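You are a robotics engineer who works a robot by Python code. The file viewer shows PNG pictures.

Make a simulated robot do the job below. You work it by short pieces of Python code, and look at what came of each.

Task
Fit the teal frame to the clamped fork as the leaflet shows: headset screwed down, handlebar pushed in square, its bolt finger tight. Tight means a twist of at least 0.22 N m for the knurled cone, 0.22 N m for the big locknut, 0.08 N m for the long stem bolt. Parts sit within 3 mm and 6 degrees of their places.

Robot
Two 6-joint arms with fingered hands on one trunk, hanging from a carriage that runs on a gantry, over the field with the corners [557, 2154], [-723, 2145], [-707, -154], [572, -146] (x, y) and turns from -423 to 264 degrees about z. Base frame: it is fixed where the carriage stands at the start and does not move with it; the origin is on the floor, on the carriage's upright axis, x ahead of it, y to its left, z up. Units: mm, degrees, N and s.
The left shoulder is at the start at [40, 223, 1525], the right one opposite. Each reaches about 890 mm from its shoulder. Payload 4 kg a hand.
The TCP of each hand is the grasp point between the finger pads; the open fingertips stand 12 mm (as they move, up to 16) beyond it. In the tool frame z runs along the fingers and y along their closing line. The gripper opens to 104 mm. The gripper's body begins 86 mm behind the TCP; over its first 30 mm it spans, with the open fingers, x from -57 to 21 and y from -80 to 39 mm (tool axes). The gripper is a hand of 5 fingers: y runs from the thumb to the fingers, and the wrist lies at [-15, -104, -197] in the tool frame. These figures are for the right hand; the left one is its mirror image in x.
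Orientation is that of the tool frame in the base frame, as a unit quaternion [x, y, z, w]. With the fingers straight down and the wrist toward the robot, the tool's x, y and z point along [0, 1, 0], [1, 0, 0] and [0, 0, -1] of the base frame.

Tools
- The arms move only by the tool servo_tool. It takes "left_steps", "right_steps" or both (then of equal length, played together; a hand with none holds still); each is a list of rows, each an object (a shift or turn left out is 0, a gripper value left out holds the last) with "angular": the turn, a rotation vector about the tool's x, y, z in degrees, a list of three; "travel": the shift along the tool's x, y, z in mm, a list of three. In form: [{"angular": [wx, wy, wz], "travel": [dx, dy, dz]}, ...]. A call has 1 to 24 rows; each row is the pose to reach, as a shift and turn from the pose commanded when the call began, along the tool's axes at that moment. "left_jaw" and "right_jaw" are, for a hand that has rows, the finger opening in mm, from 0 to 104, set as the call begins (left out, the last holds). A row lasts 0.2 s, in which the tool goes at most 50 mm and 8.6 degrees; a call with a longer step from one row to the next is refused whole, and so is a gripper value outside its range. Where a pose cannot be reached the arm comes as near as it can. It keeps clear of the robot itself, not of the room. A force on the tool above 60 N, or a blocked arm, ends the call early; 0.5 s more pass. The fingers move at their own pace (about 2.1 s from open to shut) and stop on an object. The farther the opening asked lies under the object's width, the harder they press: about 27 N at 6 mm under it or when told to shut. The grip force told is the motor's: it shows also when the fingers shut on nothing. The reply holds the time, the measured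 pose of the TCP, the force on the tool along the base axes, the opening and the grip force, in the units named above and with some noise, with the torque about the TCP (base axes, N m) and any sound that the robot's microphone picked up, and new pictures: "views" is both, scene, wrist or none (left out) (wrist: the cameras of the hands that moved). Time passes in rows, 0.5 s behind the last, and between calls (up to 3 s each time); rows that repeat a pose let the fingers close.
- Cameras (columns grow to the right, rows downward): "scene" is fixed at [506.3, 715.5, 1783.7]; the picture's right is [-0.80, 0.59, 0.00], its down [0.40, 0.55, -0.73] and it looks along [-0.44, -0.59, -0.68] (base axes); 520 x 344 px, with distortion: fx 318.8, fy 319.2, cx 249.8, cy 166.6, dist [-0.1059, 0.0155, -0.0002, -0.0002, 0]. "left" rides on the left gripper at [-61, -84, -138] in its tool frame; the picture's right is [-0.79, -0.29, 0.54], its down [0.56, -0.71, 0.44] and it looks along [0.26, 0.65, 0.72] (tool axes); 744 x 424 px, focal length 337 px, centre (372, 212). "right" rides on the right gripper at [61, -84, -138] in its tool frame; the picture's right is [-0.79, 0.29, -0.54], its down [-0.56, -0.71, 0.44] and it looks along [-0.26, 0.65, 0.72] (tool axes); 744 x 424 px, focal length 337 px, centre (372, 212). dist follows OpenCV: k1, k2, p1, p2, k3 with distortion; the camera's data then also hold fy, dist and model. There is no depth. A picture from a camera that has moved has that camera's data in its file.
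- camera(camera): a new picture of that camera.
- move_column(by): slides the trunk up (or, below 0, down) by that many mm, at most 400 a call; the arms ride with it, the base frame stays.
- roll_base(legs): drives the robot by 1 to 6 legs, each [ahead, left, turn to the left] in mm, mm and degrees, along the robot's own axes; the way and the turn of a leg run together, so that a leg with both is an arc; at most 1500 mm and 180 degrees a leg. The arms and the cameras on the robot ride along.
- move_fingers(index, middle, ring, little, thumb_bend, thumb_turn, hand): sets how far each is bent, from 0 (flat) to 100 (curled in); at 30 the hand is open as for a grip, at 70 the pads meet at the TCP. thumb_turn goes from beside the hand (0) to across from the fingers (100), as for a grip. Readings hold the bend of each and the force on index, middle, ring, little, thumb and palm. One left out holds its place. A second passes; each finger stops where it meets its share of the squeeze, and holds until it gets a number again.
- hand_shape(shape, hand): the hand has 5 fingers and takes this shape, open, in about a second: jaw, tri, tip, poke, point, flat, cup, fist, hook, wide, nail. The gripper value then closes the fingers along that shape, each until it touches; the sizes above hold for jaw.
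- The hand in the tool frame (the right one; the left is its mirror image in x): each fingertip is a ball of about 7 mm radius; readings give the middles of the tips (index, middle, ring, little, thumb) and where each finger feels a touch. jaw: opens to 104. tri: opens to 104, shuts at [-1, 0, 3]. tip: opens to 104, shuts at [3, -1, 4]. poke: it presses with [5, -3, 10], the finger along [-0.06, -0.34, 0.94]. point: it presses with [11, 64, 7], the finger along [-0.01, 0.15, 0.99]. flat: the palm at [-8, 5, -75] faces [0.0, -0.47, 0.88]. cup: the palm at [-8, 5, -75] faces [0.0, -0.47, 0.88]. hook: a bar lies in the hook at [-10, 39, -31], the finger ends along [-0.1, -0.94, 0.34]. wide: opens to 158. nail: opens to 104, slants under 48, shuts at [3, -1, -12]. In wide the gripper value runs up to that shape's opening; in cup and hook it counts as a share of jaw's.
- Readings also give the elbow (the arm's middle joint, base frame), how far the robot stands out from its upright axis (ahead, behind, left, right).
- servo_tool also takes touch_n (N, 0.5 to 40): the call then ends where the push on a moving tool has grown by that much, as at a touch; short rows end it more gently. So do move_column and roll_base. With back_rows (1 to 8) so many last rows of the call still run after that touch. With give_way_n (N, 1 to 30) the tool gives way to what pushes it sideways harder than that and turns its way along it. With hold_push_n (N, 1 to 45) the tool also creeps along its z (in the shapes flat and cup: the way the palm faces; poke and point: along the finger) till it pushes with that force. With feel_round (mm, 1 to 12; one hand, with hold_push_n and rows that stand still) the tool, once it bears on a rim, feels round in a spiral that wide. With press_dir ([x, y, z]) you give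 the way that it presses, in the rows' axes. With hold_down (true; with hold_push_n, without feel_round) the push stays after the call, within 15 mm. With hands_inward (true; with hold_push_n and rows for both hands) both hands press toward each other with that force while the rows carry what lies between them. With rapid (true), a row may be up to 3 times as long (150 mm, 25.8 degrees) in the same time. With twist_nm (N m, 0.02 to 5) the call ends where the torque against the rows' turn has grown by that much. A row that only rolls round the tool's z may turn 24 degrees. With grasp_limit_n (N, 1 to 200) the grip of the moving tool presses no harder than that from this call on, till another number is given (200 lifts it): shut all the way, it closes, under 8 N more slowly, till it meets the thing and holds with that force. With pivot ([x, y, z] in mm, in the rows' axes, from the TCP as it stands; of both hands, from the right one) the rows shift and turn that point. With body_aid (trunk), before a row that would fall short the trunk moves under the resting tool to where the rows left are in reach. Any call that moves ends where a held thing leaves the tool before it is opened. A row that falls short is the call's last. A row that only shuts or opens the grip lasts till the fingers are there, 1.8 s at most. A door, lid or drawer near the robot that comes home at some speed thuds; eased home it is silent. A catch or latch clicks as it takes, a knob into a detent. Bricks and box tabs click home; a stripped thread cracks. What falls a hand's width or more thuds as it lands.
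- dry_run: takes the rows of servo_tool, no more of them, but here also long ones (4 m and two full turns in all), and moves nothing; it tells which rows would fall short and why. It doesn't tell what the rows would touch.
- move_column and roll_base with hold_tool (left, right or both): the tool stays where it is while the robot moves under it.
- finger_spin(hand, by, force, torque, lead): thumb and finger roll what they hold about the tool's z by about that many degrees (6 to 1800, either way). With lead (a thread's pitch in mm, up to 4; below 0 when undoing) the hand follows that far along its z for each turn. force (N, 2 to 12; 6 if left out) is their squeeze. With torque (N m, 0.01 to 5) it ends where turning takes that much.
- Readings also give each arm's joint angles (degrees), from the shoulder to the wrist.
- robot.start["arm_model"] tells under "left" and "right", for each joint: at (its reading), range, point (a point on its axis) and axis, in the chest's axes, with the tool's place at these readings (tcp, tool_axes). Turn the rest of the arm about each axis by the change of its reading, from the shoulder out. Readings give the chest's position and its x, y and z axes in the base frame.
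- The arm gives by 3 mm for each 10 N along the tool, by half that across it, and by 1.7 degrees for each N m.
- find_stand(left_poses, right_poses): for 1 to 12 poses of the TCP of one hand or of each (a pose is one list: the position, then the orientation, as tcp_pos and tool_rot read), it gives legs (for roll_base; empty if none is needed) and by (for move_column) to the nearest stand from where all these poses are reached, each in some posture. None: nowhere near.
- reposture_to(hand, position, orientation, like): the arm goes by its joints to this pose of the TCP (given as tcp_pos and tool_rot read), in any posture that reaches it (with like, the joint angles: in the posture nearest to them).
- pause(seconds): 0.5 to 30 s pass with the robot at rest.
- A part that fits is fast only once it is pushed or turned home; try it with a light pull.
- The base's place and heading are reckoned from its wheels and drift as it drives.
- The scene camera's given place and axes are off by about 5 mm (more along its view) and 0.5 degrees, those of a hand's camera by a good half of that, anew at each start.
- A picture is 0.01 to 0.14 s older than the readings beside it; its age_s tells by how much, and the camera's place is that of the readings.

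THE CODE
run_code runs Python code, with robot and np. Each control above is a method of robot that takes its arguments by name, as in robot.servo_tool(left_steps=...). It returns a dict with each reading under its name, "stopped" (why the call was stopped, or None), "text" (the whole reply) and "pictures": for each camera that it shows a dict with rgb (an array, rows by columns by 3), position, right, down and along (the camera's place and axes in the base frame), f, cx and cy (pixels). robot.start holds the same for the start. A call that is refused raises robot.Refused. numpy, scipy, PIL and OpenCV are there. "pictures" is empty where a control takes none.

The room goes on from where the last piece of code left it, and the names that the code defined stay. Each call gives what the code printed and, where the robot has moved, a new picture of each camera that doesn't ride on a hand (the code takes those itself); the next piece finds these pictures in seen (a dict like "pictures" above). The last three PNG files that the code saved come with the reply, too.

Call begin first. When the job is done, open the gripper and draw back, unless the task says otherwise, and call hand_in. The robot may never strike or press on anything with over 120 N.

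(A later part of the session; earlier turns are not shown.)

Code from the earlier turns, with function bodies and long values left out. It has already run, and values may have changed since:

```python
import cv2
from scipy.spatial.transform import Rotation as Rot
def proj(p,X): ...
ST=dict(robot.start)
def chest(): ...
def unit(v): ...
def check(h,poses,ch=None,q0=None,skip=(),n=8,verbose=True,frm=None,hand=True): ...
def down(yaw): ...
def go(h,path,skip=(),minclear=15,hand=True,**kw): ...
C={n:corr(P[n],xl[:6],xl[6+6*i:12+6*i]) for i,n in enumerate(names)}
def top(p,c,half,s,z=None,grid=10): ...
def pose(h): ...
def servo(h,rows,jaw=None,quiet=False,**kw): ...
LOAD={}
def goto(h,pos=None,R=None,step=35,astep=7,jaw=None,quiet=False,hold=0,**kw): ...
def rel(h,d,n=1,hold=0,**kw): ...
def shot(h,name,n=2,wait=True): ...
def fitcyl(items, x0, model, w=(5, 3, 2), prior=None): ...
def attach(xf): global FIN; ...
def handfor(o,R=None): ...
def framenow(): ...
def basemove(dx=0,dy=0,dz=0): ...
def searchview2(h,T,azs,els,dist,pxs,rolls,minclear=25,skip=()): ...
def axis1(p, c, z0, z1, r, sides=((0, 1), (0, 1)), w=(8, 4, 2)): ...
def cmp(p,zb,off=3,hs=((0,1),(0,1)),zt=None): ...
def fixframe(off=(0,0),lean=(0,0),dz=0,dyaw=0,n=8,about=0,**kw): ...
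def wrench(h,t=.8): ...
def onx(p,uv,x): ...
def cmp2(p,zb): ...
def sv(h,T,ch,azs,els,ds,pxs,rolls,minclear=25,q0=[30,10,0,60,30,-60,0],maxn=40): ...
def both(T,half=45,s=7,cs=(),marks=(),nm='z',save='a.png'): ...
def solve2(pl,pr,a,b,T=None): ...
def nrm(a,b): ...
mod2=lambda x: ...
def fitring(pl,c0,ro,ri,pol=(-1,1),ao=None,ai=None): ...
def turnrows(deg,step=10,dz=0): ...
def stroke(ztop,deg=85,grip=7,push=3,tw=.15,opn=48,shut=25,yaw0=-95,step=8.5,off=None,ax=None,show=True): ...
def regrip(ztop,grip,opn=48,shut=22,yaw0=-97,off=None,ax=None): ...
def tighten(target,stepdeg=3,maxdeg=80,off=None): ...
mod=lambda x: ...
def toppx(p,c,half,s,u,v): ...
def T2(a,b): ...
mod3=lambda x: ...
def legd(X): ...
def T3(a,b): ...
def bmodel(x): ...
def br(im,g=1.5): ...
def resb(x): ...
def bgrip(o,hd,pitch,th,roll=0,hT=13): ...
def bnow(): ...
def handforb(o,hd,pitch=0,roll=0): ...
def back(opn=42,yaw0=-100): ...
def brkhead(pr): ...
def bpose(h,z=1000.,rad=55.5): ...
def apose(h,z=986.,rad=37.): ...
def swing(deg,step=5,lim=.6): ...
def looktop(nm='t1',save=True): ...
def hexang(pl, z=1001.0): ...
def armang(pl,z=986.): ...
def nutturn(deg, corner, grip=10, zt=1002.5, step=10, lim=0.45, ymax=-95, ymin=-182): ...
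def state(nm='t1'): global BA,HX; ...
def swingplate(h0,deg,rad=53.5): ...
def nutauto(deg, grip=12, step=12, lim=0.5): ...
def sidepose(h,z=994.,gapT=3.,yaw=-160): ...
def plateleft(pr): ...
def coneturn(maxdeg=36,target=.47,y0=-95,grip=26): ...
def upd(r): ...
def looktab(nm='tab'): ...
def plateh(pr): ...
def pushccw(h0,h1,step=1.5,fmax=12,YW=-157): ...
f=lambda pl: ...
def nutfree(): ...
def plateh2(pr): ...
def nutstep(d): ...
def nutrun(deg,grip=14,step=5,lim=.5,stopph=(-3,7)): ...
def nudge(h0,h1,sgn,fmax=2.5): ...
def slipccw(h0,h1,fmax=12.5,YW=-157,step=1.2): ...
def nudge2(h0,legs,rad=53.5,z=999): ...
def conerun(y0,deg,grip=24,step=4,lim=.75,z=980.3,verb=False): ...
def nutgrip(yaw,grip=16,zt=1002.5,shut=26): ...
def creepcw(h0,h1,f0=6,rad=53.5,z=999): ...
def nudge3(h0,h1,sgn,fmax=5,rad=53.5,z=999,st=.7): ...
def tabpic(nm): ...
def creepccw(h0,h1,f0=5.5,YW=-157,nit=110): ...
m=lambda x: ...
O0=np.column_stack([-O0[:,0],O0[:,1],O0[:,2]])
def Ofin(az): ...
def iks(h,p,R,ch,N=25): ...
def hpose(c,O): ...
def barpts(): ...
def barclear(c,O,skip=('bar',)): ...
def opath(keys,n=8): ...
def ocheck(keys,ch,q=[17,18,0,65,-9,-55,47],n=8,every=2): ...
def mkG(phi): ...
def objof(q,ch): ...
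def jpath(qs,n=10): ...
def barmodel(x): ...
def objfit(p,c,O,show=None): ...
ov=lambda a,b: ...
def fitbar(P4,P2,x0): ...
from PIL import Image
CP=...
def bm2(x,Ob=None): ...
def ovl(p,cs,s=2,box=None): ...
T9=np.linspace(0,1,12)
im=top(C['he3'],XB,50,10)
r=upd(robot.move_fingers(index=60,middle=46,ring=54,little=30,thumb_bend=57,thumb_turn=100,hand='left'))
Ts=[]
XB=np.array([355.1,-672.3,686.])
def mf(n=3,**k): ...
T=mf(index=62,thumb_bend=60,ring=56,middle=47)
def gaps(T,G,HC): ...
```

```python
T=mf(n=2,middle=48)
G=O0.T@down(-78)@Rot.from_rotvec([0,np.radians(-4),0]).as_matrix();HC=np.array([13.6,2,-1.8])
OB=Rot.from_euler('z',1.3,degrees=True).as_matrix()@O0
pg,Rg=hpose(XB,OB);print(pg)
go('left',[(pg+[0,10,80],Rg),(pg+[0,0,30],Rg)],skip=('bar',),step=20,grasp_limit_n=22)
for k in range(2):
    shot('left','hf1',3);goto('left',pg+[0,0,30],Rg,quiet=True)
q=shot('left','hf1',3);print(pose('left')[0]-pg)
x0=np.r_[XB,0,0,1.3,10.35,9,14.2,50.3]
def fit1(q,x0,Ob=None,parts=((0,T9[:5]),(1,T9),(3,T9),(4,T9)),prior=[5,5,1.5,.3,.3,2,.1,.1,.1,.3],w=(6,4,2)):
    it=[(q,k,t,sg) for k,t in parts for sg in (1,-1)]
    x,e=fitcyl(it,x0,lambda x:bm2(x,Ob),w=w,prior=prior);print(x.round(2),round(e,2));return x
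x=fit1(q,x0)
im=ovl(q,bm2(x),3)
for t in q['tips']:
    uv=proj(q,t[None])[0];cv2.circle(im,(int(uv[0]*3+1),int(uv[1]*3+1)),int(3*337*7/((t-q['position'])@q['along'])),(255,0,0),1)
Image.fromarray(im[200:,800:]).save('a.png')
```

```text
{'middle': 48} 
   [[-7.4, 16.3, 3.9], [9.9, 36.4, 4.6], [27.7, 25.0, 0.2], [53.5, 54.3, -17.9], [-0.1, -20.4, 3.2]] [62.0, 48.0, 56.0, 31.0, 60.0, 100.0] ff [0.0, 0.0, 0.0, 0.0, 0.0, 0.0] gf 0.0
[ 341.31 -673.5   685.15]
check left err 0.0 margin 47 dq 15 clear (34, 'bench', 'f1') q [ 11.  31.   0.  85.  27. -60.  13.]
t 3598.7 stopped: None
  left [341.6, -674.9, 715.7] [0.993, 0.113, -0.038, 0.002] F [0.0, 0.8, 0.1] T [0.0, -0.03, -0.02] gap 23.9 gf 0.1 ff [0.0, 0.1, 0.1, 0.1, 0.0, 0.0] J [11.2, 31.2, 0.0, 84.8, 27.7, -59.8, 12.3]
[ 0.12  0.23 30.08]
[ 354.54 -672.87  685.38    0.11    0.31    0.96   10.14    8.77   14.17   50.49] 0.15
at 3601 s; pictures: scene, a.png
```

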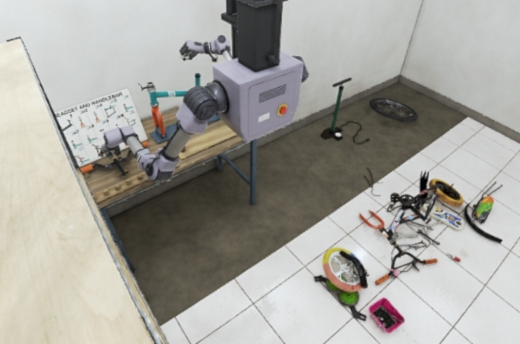

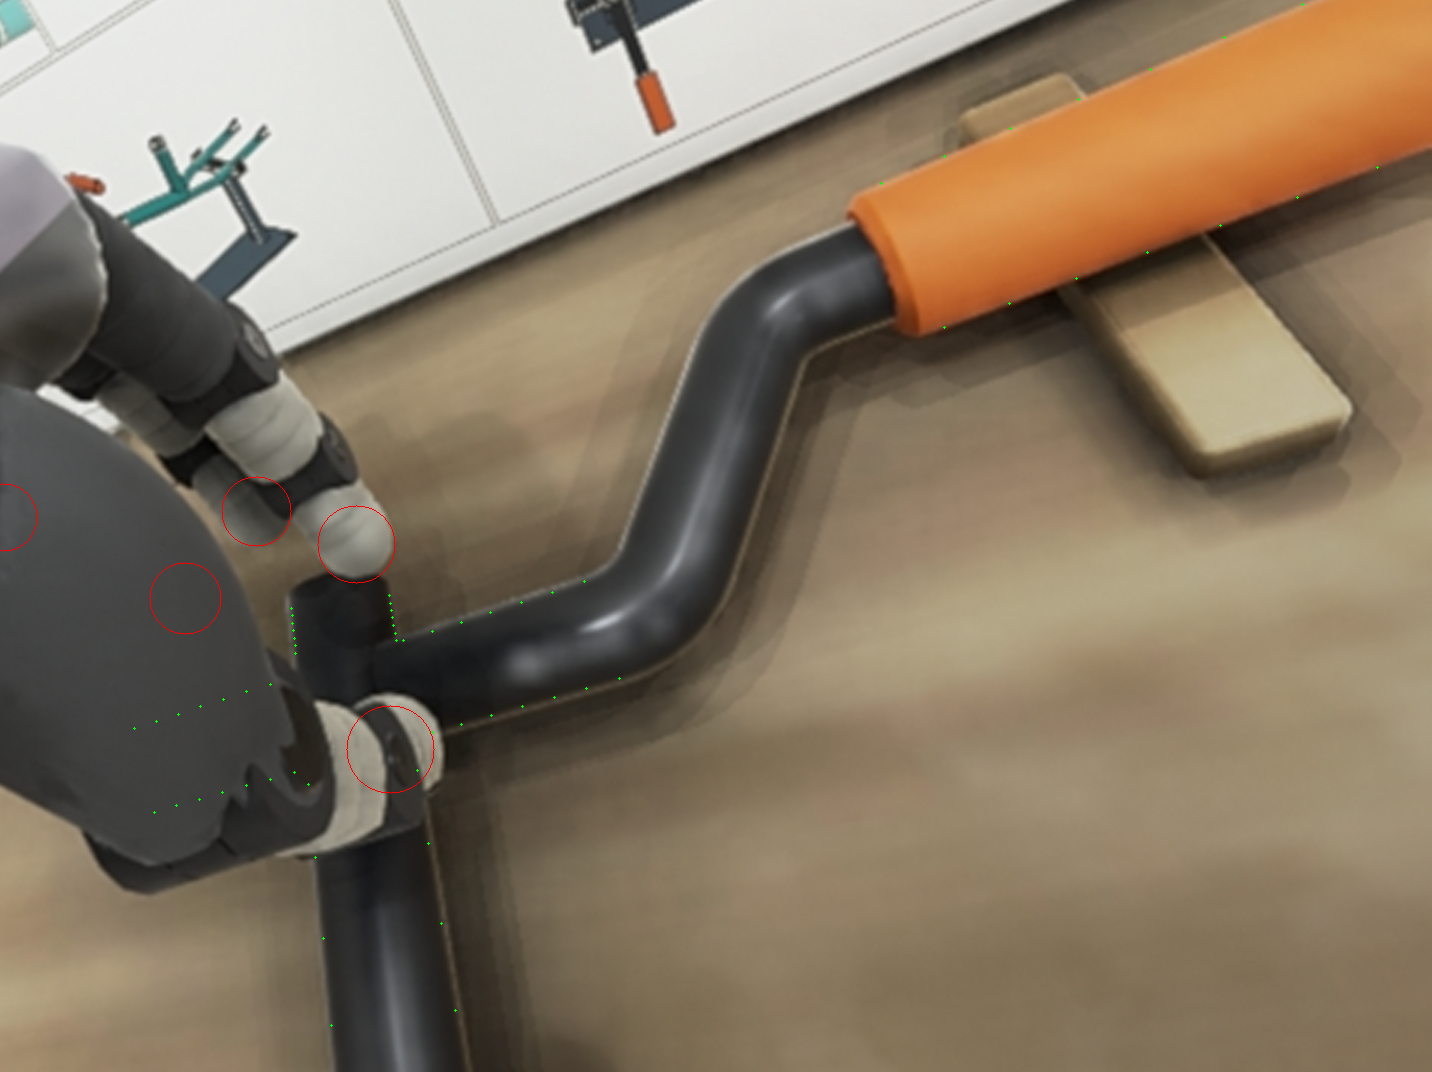

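```python
XB=np.array([354.7,-672.6,685.8]);OB=Rot.from_euler('z',1.2,degrees=True).as_matrix()@O0
G=O0.T@down(-77.5)@Rot.from_rotvec([0,np.radians(-4),0]).as_matrix()
pg,Rg=hpose(XB,OB)
goto('left',pg+[0,0,20],Rg,quiet=True)
r=goto('left',pg,Rg,step=2,touch_n=2.5);print(pose('left')[0]-pg)
print(wrench('left',1),ST['left_finger forces'],ST.get('left_touch'))
q=shot('left','hf2',2)
Image.fromarray(ovl(q,bm2(x),3)[200:,800:]).save('a.png')
```

```text
t 3604.4 stopped: stopped in row 10 (left hand): the force on the tool changed by as much as was asked; the commanded pose now lies on the row's line, as far along as the tool got
  left [340.4, -671.9, 691.5] [0.992, 0.122, -0.033, 0.004] F [-0.9, 0.3, 0.7] T [-0.04, 0.01, 0.0] gap 25.7 gf 0.4 ff [1.2, 0.1, 0.0, 0.0, 0.0, 0.0] J [11.3, 29.2, 0.0, 81.1, 25.5, -56.5, 11.6]
   est [ 340.4 -671.9  691.5]
   >> ["stopped in row 10 (left hand): the force on the tool changed by as much as was asked; the commanded pose now lies on the row's line, as far along as the tool got"]
[-0.52  2.    6.55]
(array([-1.91,  0.08,  0.41]), array([-0.06,  0.  , -0.03])) [1.5, 0.1, 0.0, 0.1, 0.0, 0.0] [[-2.4, 21.7, 5.3], None, None, None, None]
at 3606 s; pictures: scene, a.png
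```

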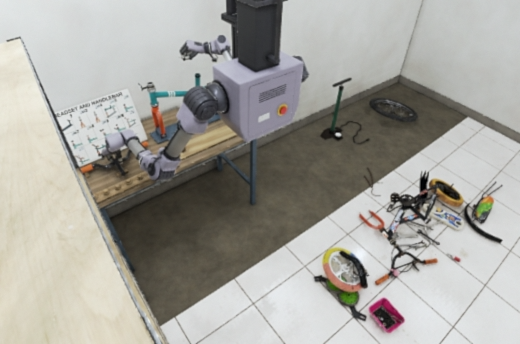

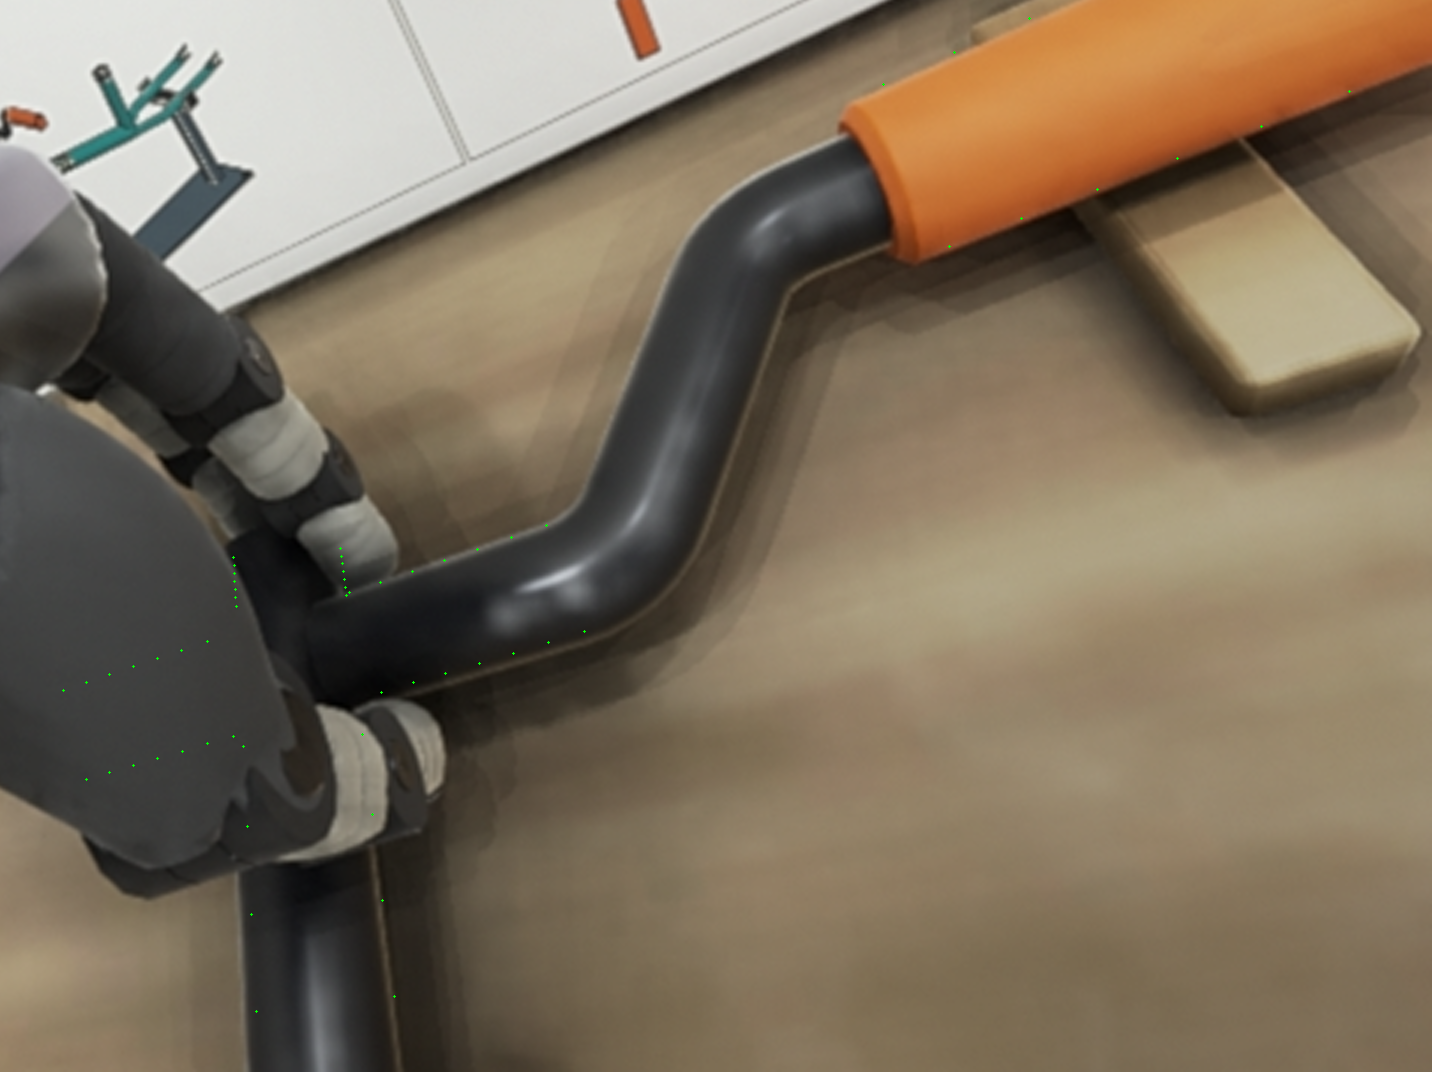

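```python
print(pose('left')[0]-pg)
pg2=pg+[-0.8,0,0]
r=goto('left',pg2,Rg,step=1,touch_n=4);print(pose('left')[0]-pg)
print(wrench('left',1),ST['left_finger forces'],ST.get('left_touch'))
q=shot('left','hf3',2);print(pose('left')[0]-pg)
x=fit1(q,np.r_[XB,0,0,1.2,10.2,8.85,14.2,50.3],parts=((0,T9[5:8]),(1,T9[2:]),(4,T9)))
[print('  ',np.array([g[0],g[1],g[2],g[4],g[6]])) for g in gaps(q['tips']-x[:3],(Rot.from_rotvec(np.radians(x[3:6])).as_matrix()@O0).T,np.zeros(3))]
Image.fromarray(ovl(q,bm2(x),3)[200:,800:]).save('a.png')
```

```text
[1.4  1.32 6.85]
t 3607.9 stopped: None
  left [339.3, -675.2, 683.1] [0.992, 0.118, -0.036, 0.005] F [-0.2, 0.1, -1.4] T [-0.02, 0.01, -0.01] gap 23.9 gf 0.1 ff [0.1, 0.1, 0.1, 0.0, 0.0, 0.1] J [11.7, 28.5, 0.0, 79.5, 25.6, -55.2, 10.4]
   est [ 339.81 -674.39  684.26]
[-1.11 -0.49 -0.69]
(array([-0.12, -0.13, -0.29]), array([ 0.01, -0.01, -0.01])) [0.1, 0.0, 0.1, 0.1, 0.0, 0.0] [[-2.1, 14.1, 5.2], None, None, None, None]
[-0.95 -0.74 -0.9 ]
[ 355.66 -671.91  685.81    0.01   -0.07    1.42   10.2     8.87   14.18   50.32] 0.11
   [19.7 20.9 -4.9  2.9  5.4]
   [-1.3 35.9 -7.   4.9 20.6]
   [-16.5  20.9  -3.9  -0.4   5.3]
   [-49.1  43.8  12.4  37.9  29.5]
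   [ 20.4 -17.5  -5.    3.6   2.2]
at 3609 s; pictures: scene, a.png
```

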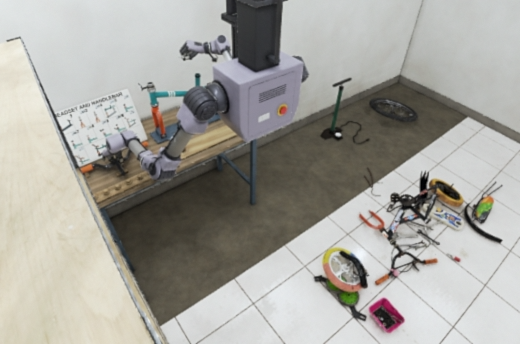

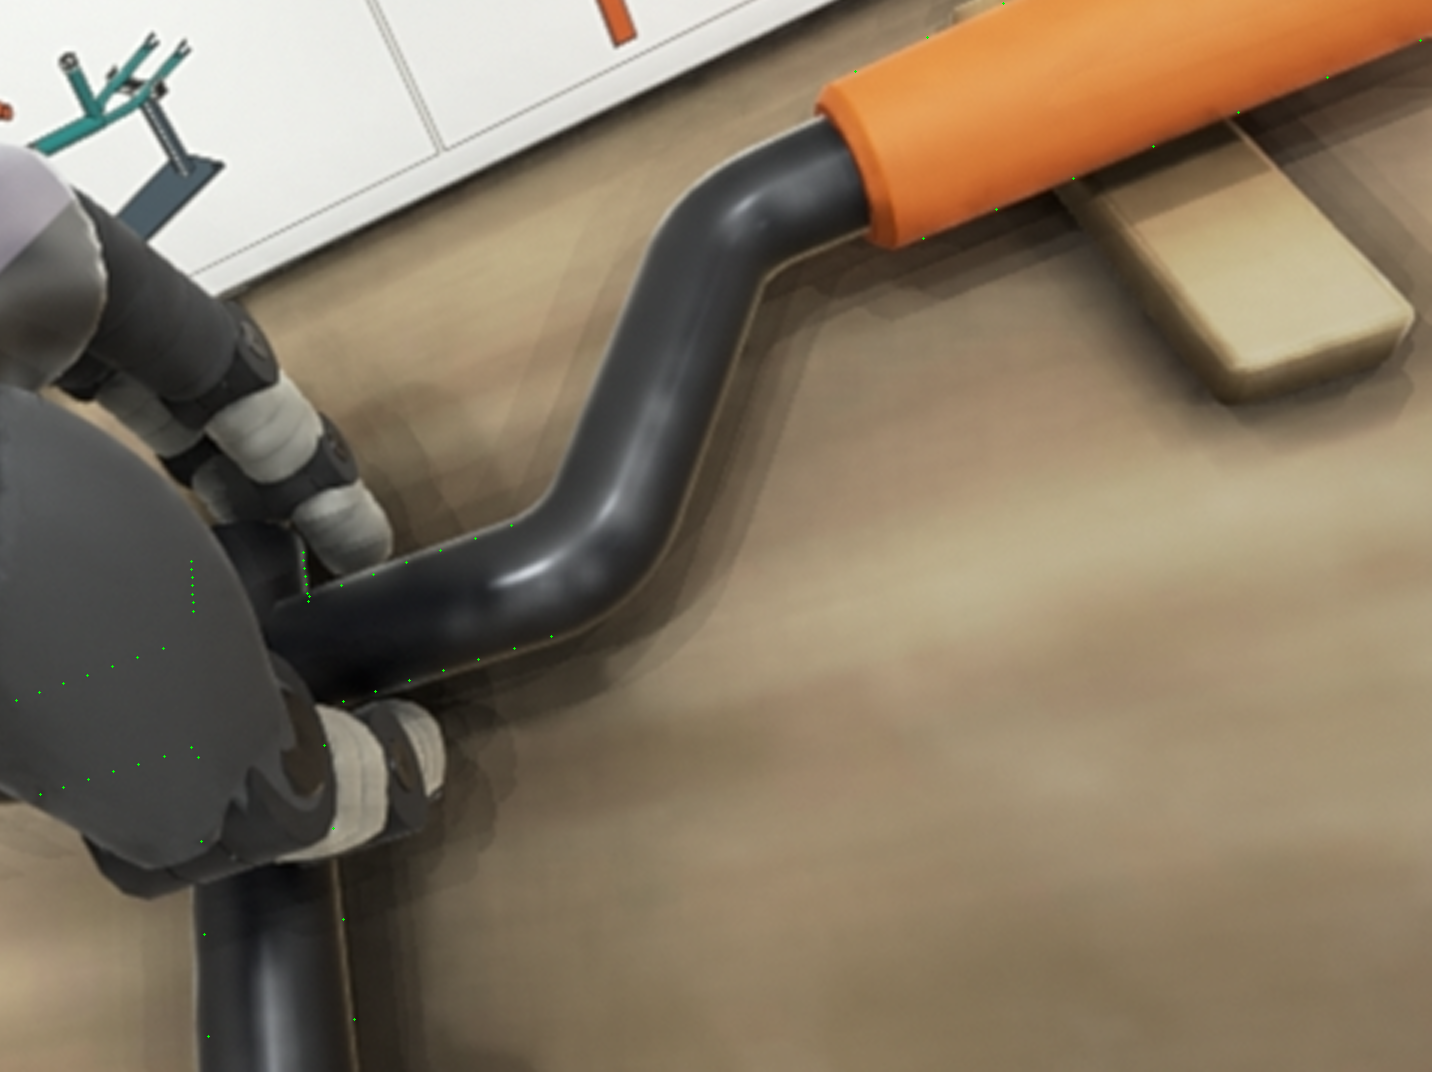

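```python
rel('left',[1.2,1.2,0.6],2,quiet=True)
print(wrench('left',1),ST['left_finger forces'])
T=mf(n=3,index=72,middle=58,ring=67,thumb_bend=70)
print(wrench('left',1),ST['left_finger forces'],ST.get('left_touch'))
q=shot('left','hf4',2);print(pose('left')[0]-pg)
x=fit1(q,np.r_[XB,0,0,1.2,10.2,8.85,14.2,50.3],parts=((0,T9[5:8]),(1,T9[2:]),(4,T9)))
def pg_(q,x,Ob=O0): [print('  ',np.array([g[0],g[1],g[2],g[4],g[6]])) for g in gaps(q['tips']-x[:3],(Rot.from_rotvec(np.radians(x[3:6])).as_matrix()@Ob).T,np.zeros(3))]
pg_(q,x)
Image.fromarray(ovl(q,bm2(x),3)[200:,800:]).save('a.png')
```

```text
(array([-0.28,  0.02,  0.09]), array([ 0.02, -0.01,  0.  ])) [0.1, 0.0, 0.0, 0.1, 0.0, 0.0]
{'index': 72, 'middle': 58, 'ring': 67, 'thumb_bend': 70} 
   [[-6.4, 10.3, 4.3], [10.0, 30.3, 5.0], [27.0, 17.7, 1.6], [53.5, 54.3, -17.9], [2.5, -15.4, 5.6]] [68.0, 52.0, 62.0, 31.0, 71.0, 100.0] ff [6.2, 5.4, 6.4, 0.0, 16.1, 0.0] gf 16.0
(array([-0.65, -0.6 ,  0.03]), array([-0.03, -0.01, -0.14])) [6.2, 5.3, 6.4, 0.1, 16.1, 0.0] [[-6.3, 6.6, 2.2], [11.4, 24.6, 5.1], [26.5, 14.3, 0.1], None, [0.9, -12.1, 0.2]]
[ 0.26  0.42 -0.41]
[ 356.47 -672.01  685.93    0.04   -0.01    1.45   10.73    8.87   14.16   50.33] 0.15
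   [19.7 12.6 -5.2  3.  -2.4]
   [-0.5 28.7 -7.  -2.3 13.5]
   [-14.6  12.8  -4.8  -1.9  -2.3]
   [-49.5  42.7  12.8  37.9  28.6]
   [ 16.5 -14.4  -7.2   0.6   0.1]
at 3615 s; pictures: scene, a.png
```

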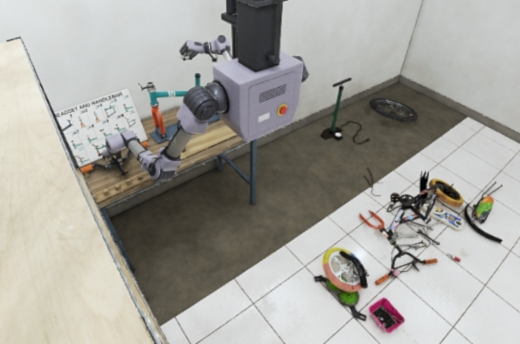

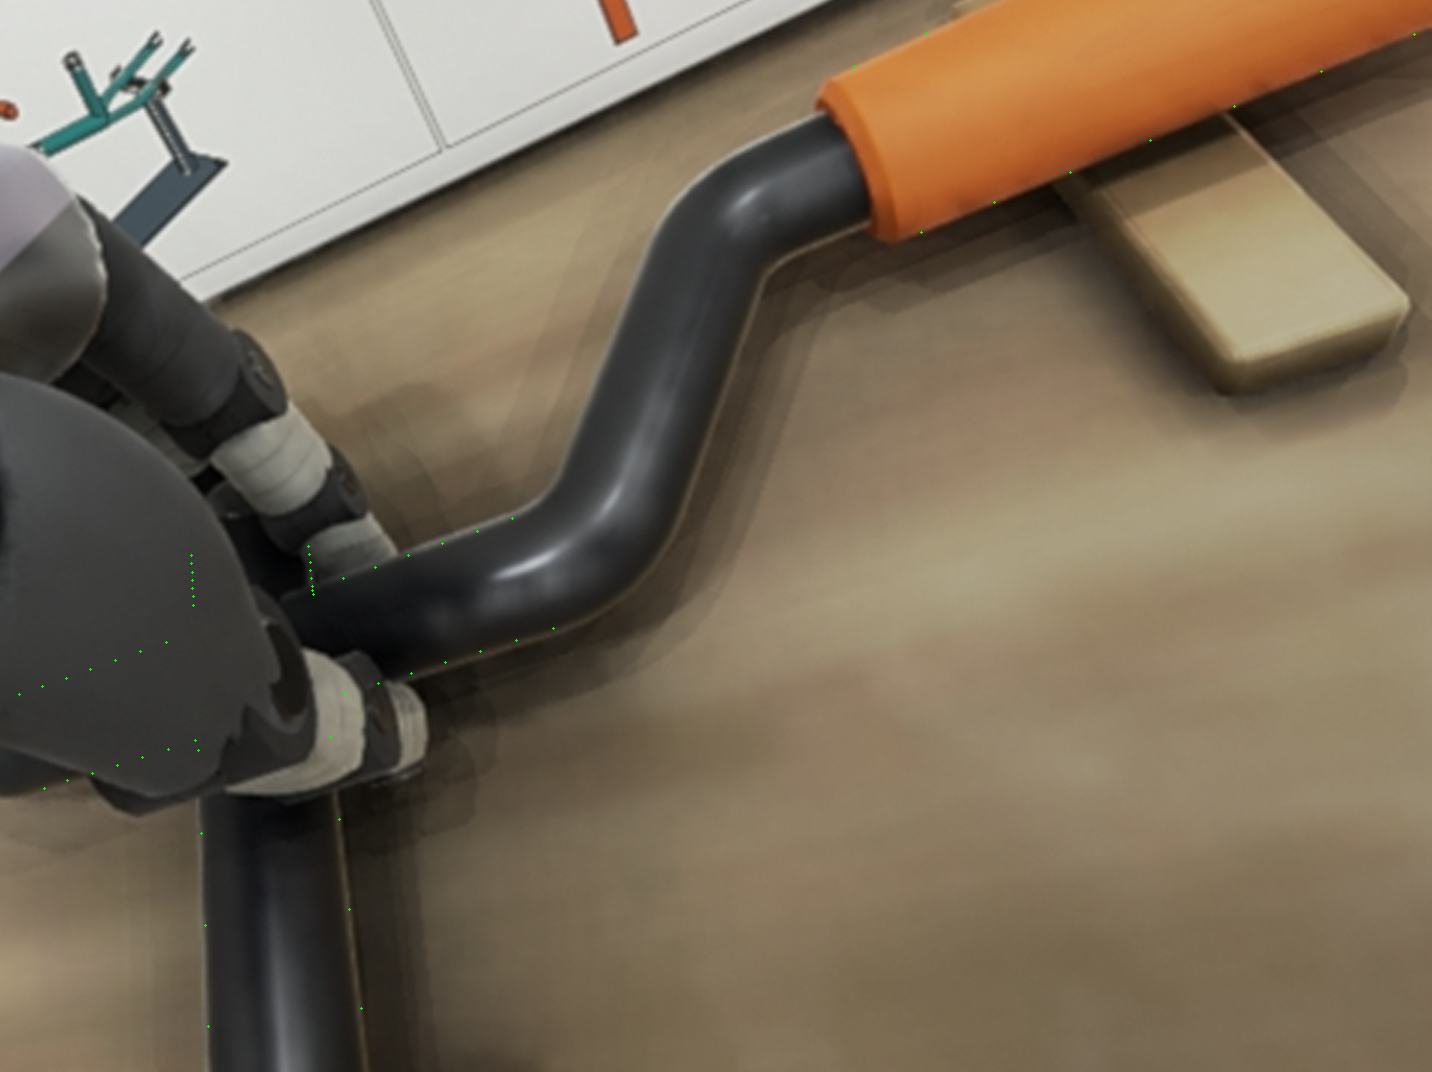

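```python
LOAD['left']=6
for k in range(3):
    rel('left',[0,0,4],3,quiet=True);print(wrench('left',.6),ST['left_finger forces'],ST['left_bend'])
q=shot('left','hg1',2);print(pose('left')[0]-pg,ST.get('left_touch'))
x=fit1(q,np.r_[XB+[1.5,.6,10],0,0,1.4,10.2,8.85,14.2,50.3],parts=((0,T9[5:8]),(1,T9[2:]),(4,T9)),prior=[3,3,3,5,5,5,.05,.05,.05,.1],w=(12,8,4,2))
pg_(q,x)
Image.fromarray(ovl(q,bm2(x),3)[200:,800:]).save('a.png')
```

```text
(array([-0.63,  0.07, -3.98]), array([ 0.07,  0.03, -0.04])) [6.8, 4.7, 7.1, 0.0, 16.4, 0.0] [67.0, 52.0, 62.0, 31.0, 71.0, 100.0]
(array([-0.2 ,  0.01, -4.61]), array([0.13, 0.09, 0.  ])) [7.3, 4.6, 7.6, 0.0, 17.4, 0.0] [67.0, 52.0, 62.0, 31.0, 72.0, 100.0]
(array([-0.02,  0.14, -4.87]), array([ 0.06,  0.04, -0.01])) [7.3, 4.6, 7.5, 0.1, 17.4, 0.0] [67.0, 52.0, 62.0, 31.0, 72.0, 100.0]
[ 0.06  1.25 10.92] [[-5.9, 7.3, 2.5], [11.3, 23.7, 5.0], [25.9, 15.3, 0.0], None, [1.6, -11.8, -0.1]]
[ 355.36 -670.32  699.21    5.53   -0.03    3.9    10.2     8.93   14.19   50.3 ] 0.16
   [18.8 14.  -5.4  2.2 -1. ]
   [ 0.  29.  -6.4 -2.  13.7]
   [-14.8  13.   -6.   -1.4  -1.7]
   [-48.5  44.5  14.9  38.3  30.9]
   [ 16.4 -13.3  -9.5   1.6   0.3]
at 3621 s; pictures: scene, a.png
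```

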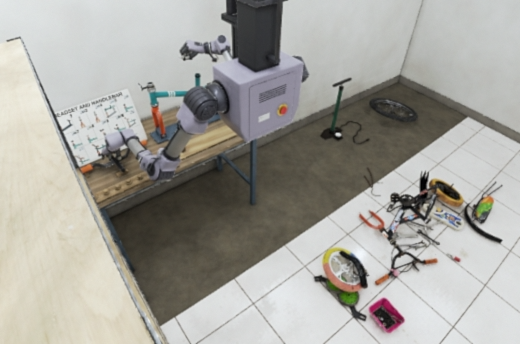

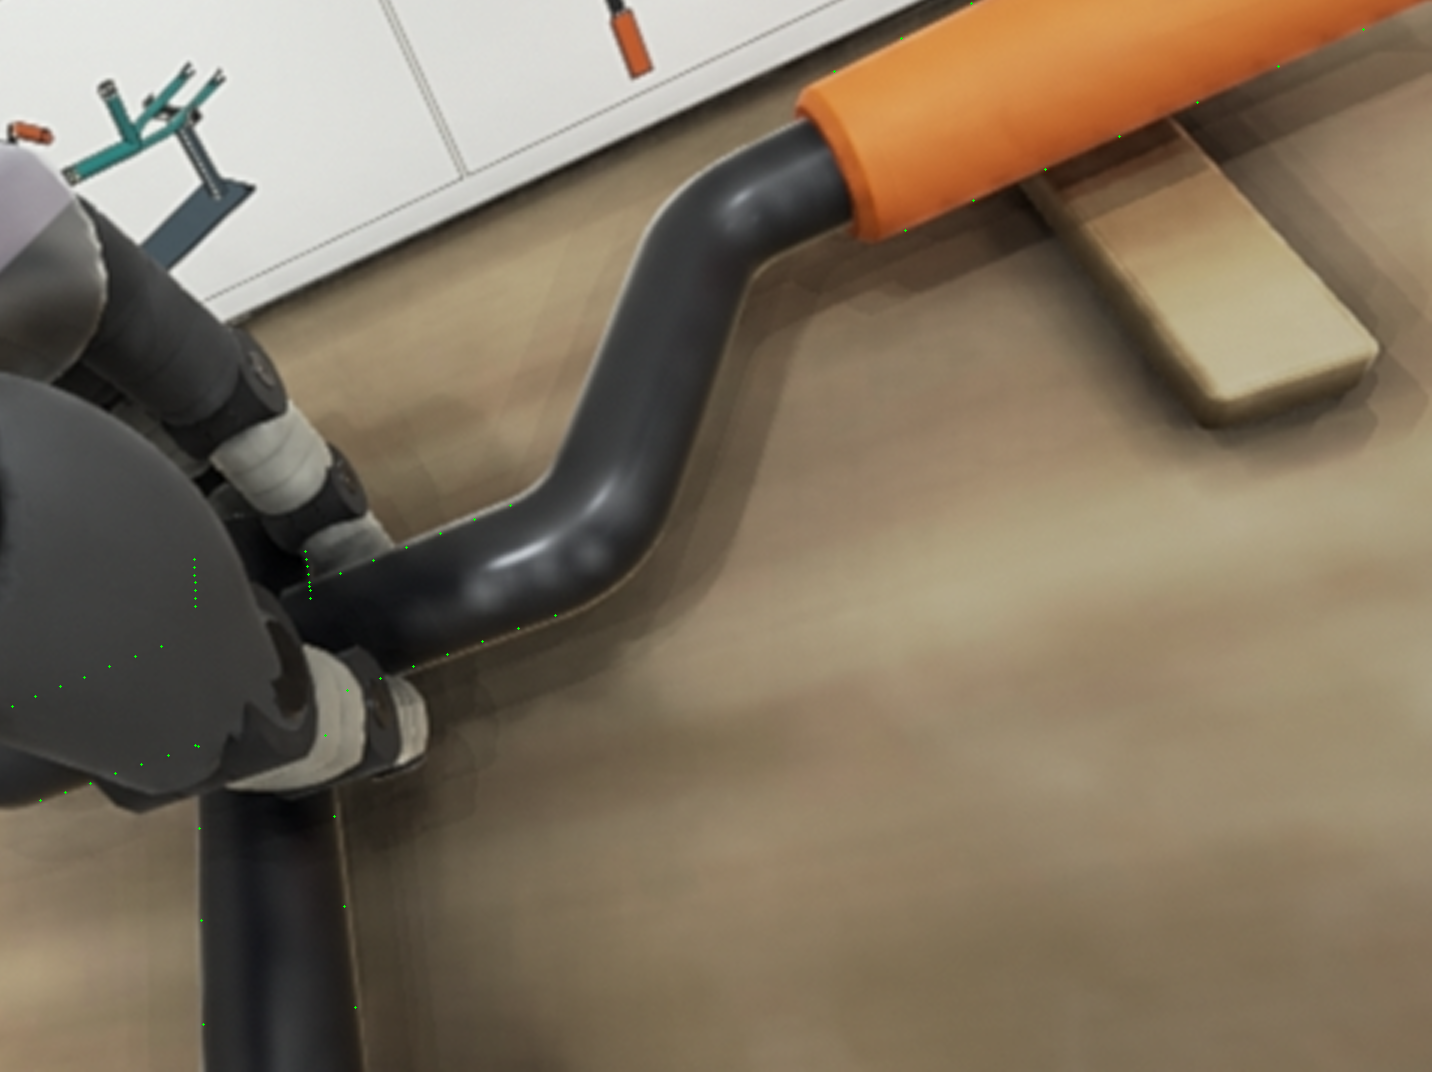

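```python
def inhand(name,xh=None,w=(10,6,3,2),show=True):
    # pose of the handlebar in the tool frame from the left camera
    global G,HC
    q=shot('left',name,2);p,R=q['tool'];c=p+R@HC;O=R@G.T
    x=fit1(q,np.r_[c,0,0,0,10.2,8.9,14.2,50.3],Ob=O,parts=((0,T9[3:8]),(1,T9[2:]),(4,T9)),prior=[1.5,1.5,1.5,4,4,4,.05,.05,.05,.1],w=w)
    On=Rot.from_rotvec(np.radians(x[3:6])).as_matrix()@O
    G=On.T@R;HC=R.T@(x[:3]-p)
    print('   HC',HC.round(1),'u_tool',G[1].round(3),'b_tool',G[0].round(3),'ff',ST['left_finger forces'])
    if show: Image.fromarray(ovl(q,bm2(x,O),2)).save('a.png')
    return x
p,R=C['hg1']['tool'];On=Rot.from_rotvec(np.radians(x[3:6])).as_matrix()@O0;G=On.T@R;HC=R.T@(x[:3]-p)
rel('left',[0,0,8],4,quiet=True)
for k in range(4):
    inhand('hg%d'%(k+2));upd(robot.pause(seconds=5))
print(wrench('left',2),np.array(ST['left_fingertips']).round(1).tolist())
```

```text
[ 355.88 -669.75  708.53    0.43   -1.07    0.96   10.2     8.94   14.19   50.3 ] 0.13
   HC [14.5  0.4 -5.3] u_tool [-0.14  0.98  0.11] b_tool [-0.98 -0.15  0.09] ff [7.3, 4.5, 7.5, 0.1, 17.5, 0.1]
[ 355.78 -669.55  708.9    -0.01   -0.19    0.1    10.2     8.92   14.19   50.3 ] 0.03
   HC [14.4  0.2 -5.7] u_tool [-0.14  0.98  0.11] b_tool [-0.98 -0.15  0.1 ] ff [7.3, 4.7, 7.7, 0.0, 17.4, 0.0]
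[ 355.67 -669.48  708.98    0.21    0.05    0.06   10.2     8.92   14.19   50.3 ] 0.04
   HC [14.3  0.1 -5.7] u_tool [-0.14  0.98  0.12] b_tool [-0.98 -0.15  0.1 ] ff [7.2, 4.7, 7.6, 0.0, 17.6, 0.1]
[ 355.77 -669.49  709.     -0.12   -0.11    0.02   10.19    8.92   14.19   50.3 ] 0.03
   HC [14.4  0.1 -5.8] u_tool [-0.14  0.98  0.11] b_tool [-0.98 -0.15  0.1 ] ff [7.4, 4.6, 7.7, 0.0, 17.5, 0.1]
(array([ 0.09,  0.06, -5.1 ]), array([0.08, 0.07, 0.01])) [[-6.0, 11.2, 3.9], [10.2, 29.0, 5.1], [27.3, 15.8, 1.9], [53.5, 54.3, -17.9], [1.1, -15.6, 4.8]]
at 3646 s; pictures: scene, a.png
```

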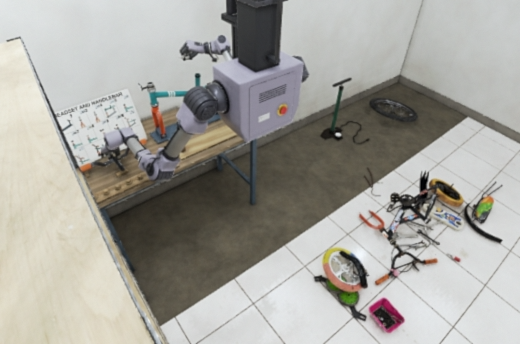

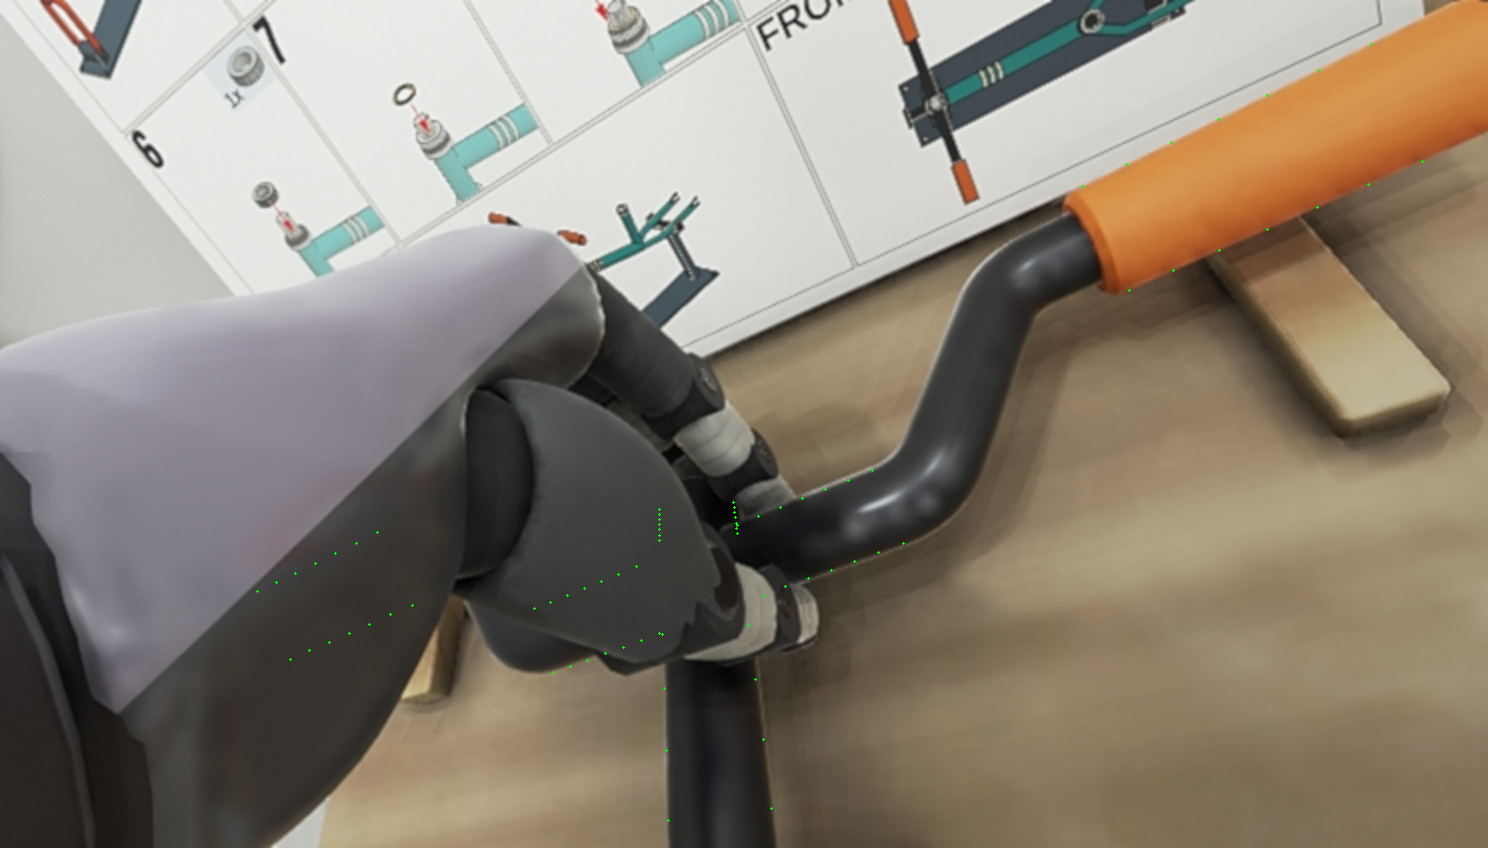

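```python
ch=chest();qn=np.array(ST['left_joint angles'])
p,R=pose('left');c0,Oc=p+R@HC,R@G.T
CP2=[(c0,Oc),(np.array([352,-660,800.]),Oc),(np.array([350,-650,900.]),Oc)]+CP[2:]
ocheck(CP2,ch,qn,n=2,every=2)
def carry(c,O,step=12,astep=2.5,**k):
    p1,R1=hpose(np.array(c,float),O);check('left',[(p1,R1)],skip=('bar',))
    p0,R0=pose('left');w=Rot.from_matrix(R0.T@R1).as_rotvec();d=R0.T@(p1-p0)
    n=int(max(4,np.linalg.norm(d)/step*1.3,np.degrees(np.linalg.norm(w))/astep*1.3))
    if n>24:
        carry_mid=(p0+(p1-p0)/2,R0@Rot.from_rotvec(w/2).as_matrix())
        carry(carry_mid[0]+carry_mid[1]@HC,carry_mid[1]@G.T,step,astep,**k);return carry(c,O,step,astep,**k)
    t=np.arange(1,n+1)/n;s=t-np.sin(2*np.pi*t)/(2*np.pi)*.6
    r=servo('left',[{'travel':(d*a).tolist(),'angular':np.degrees(w*a).tolist()} for a in s],quiet=True,**k)
    print('   ',r['stopped'],r['left_finger forces'],r['left_ft_force'],np.round(r['left_joint angles']))
    if r['stopped']: raise RuntimeError('stopped')
    return r
carry(*CP2[1]);inhand('hh1')
carry(*CP2[2]);inhand('hh2')
```

```text
[ 352. -660.  800.] [  9.  38.   0.  99.  31. -70.  21.] 0.0 (161, 'shelf', 'upper') (85, 'fork')
[ 350. -650.  900.] [ 12.  49.   0. 110.  40. -80.  29.] 0.0 (114, 'shelf', 'upper') (83, 'frame')
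[ 305. -650. 1010.] [ 21.  68.   0. 103.  95. -72.   8.] 0.0 (56, 'shelf', 'upper') (116, 'brk')
[ 250. -670. 1090.] [ 40.  56.   0.  86. 117. -85.  -9.] 0.0 (90, 'shelf', 'upper') (98, 'leaf')
[ 175. -705. 1160.] [ 48.  43.   0.  73. 135. -84. -26.] 0.0 (157, 'shelf', 'upper') (116, 'wall')
[ 105. -745. 1175.] [ 52.  27.   0.  56. 152. -87. -55.] 0.0 (95, 'brk', 'wrist') (44, 'brk')
[  56. -774. 1150.] [ 56.  20.   0.  46. 146. -90. -60.] 0.0 (40, 'brk', 'wrist') (22, 'fork')
[  56. -774. 1076.] [  62.   18.    0.   21.  142. -105.  -72.] 0.0 (10, 'brk', 'palm') (-24, 'fork')
check left err 0.0 margin 45 dq 8 clear (68, 'bench', 'f1') q [  9.  38.   0.  99.  31. -70.  21.]
    None [7.4, 4.7, 8.1, 0.0, 17.8, 0.0] [-1.0, 0.1, -4.8] [ 10.  38.   0.  98.  31. -70.  20.]
[ 350.68 -660.16  801.19    1.32    1.34   -0.58   10.21    8.97   13.8    50.3 ] 0.1
   HC [12.8 -0.4 -6.4] u_tool [-0.15  0.98  0.14] b_tool [-0.98 -0.16  0.08] ff [7.3, 4.5, 8.2, 0.0, 17.7, 0.0]
check left err 0.0 margin 33 dq 7 clear (114, 'shelf', 'upper') q [ 11.  49.   0. 111.  37. -78.  30.]
    None [7.3, 4.6, 8.3, 0.0, 18.0, 0.2] [-0.5, -0.8, -4.0] [ 11.  49.   0. 110.  38. -78.  30.]
[ 349.52 -649.9   900.78    0.6     0.54   -0.32   10.21    8.93   13.73   50.3 ] 0.15
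   HC [11.9 -0.8 -7.4] u_tool [-0.15  0.98  0.15] b_tool [-0.98 -0.16  0.07] ff [7.4, 4.6, 8.3, 0.1, 17.9, 0.1]
at 3652 s; pictures: scene, a.png
```

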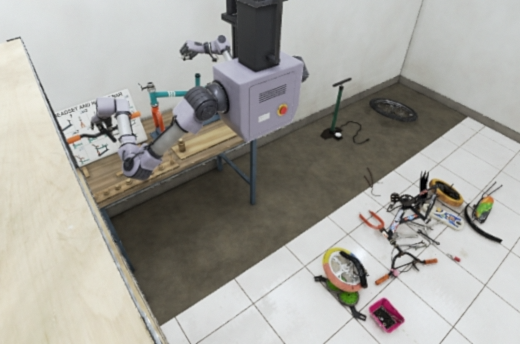

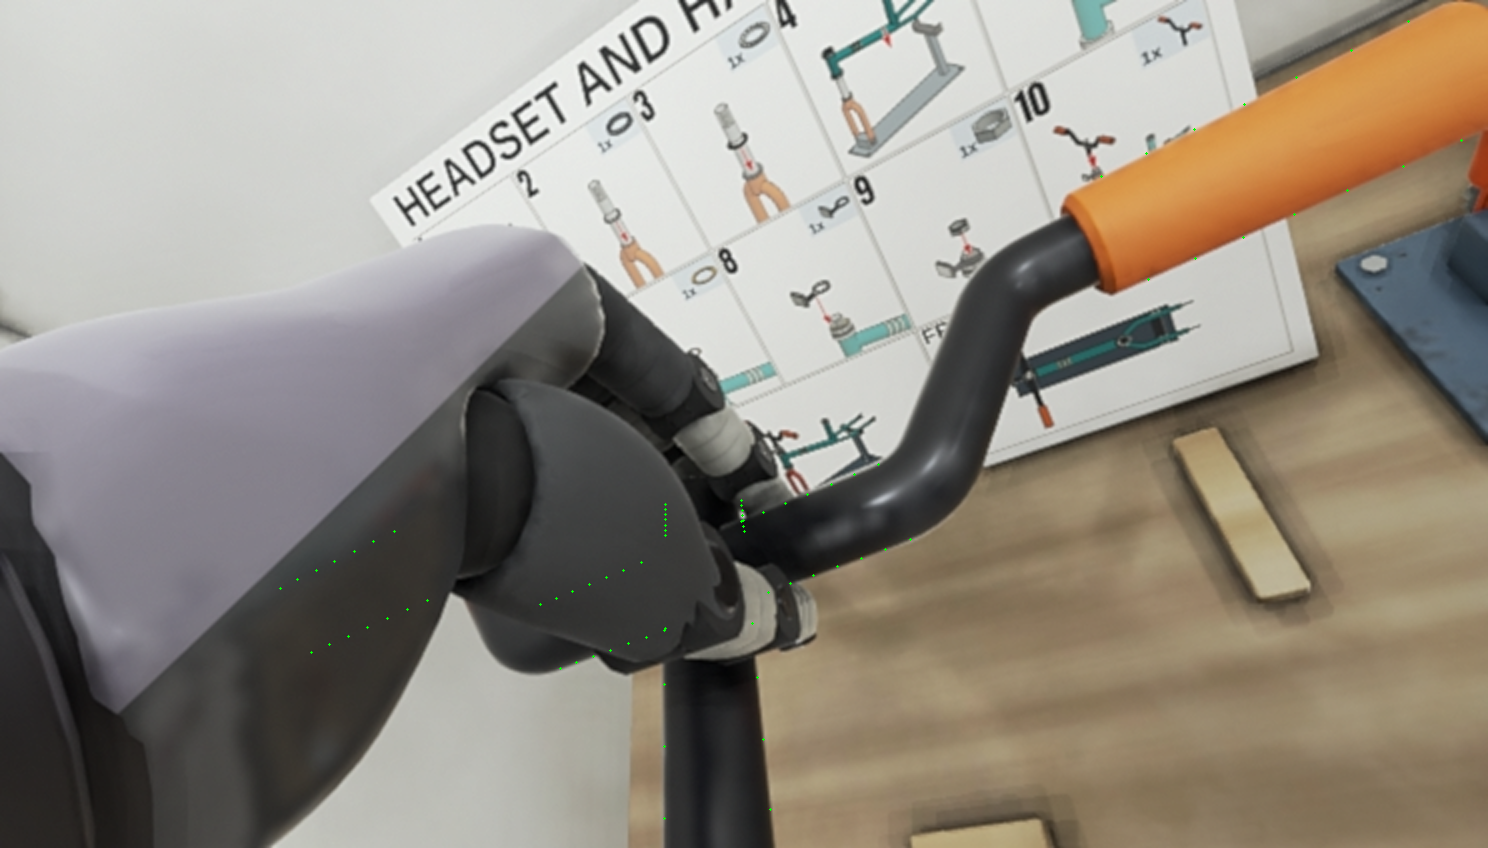

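```python
def setG(u,b,hc):
    global G,HC
    u=unit(np.array(u,float));b=np.array(b,float);b=unit(b-u*(b@u));G=np.vstack([b,u,np.cross(b,u)]);HC=np.array(hc,float)
setG([-0.14,0.98,0.11],[-0.98,-0.15,0.09],[14.4,0.5,-5.])
carry([300,-655,1010.],CP[2][1]);carry(*CP[3])
q=shot('left','hh3');p,R=q['tool']
Image.fromarray(ovl(q,bm2(np.r_[p+R@HC,0,0,0,10.2,8.9,14.2,50.3],R@G.T),2)).save('a.png')
print(wrench('left',1))
```

```text
check left err 0.0 margin 33 dq 21 clear (60, 'shelf', 'upper') q [ 23.  65.   0. 103.  92. -75.   9.]
    None [2.0, 3.0, 2.5, 0.0, 6.4, 0.1] [0.0, 0.5, -5.6] [ 23.  65.   0. 103.  92. -74.  10.]
check left err 0.0 margin 30 dq 10 clear (66, 'shelf', 'upper') q [ 40.  57.   0.  86. 117. -85.  -9.]
    None [1.7, 2.4, 2.8, 0.0, 6.1, 0.0] [0.1, 0.5, -5.5] [ 40.  56.   0.  86. 116. -86.  -9.]
(array([-0.21, -0.09, -5.36]), array([ 0.05, -0.05, -0.05]))
at 3661 s; pictures: scene, a.png
```

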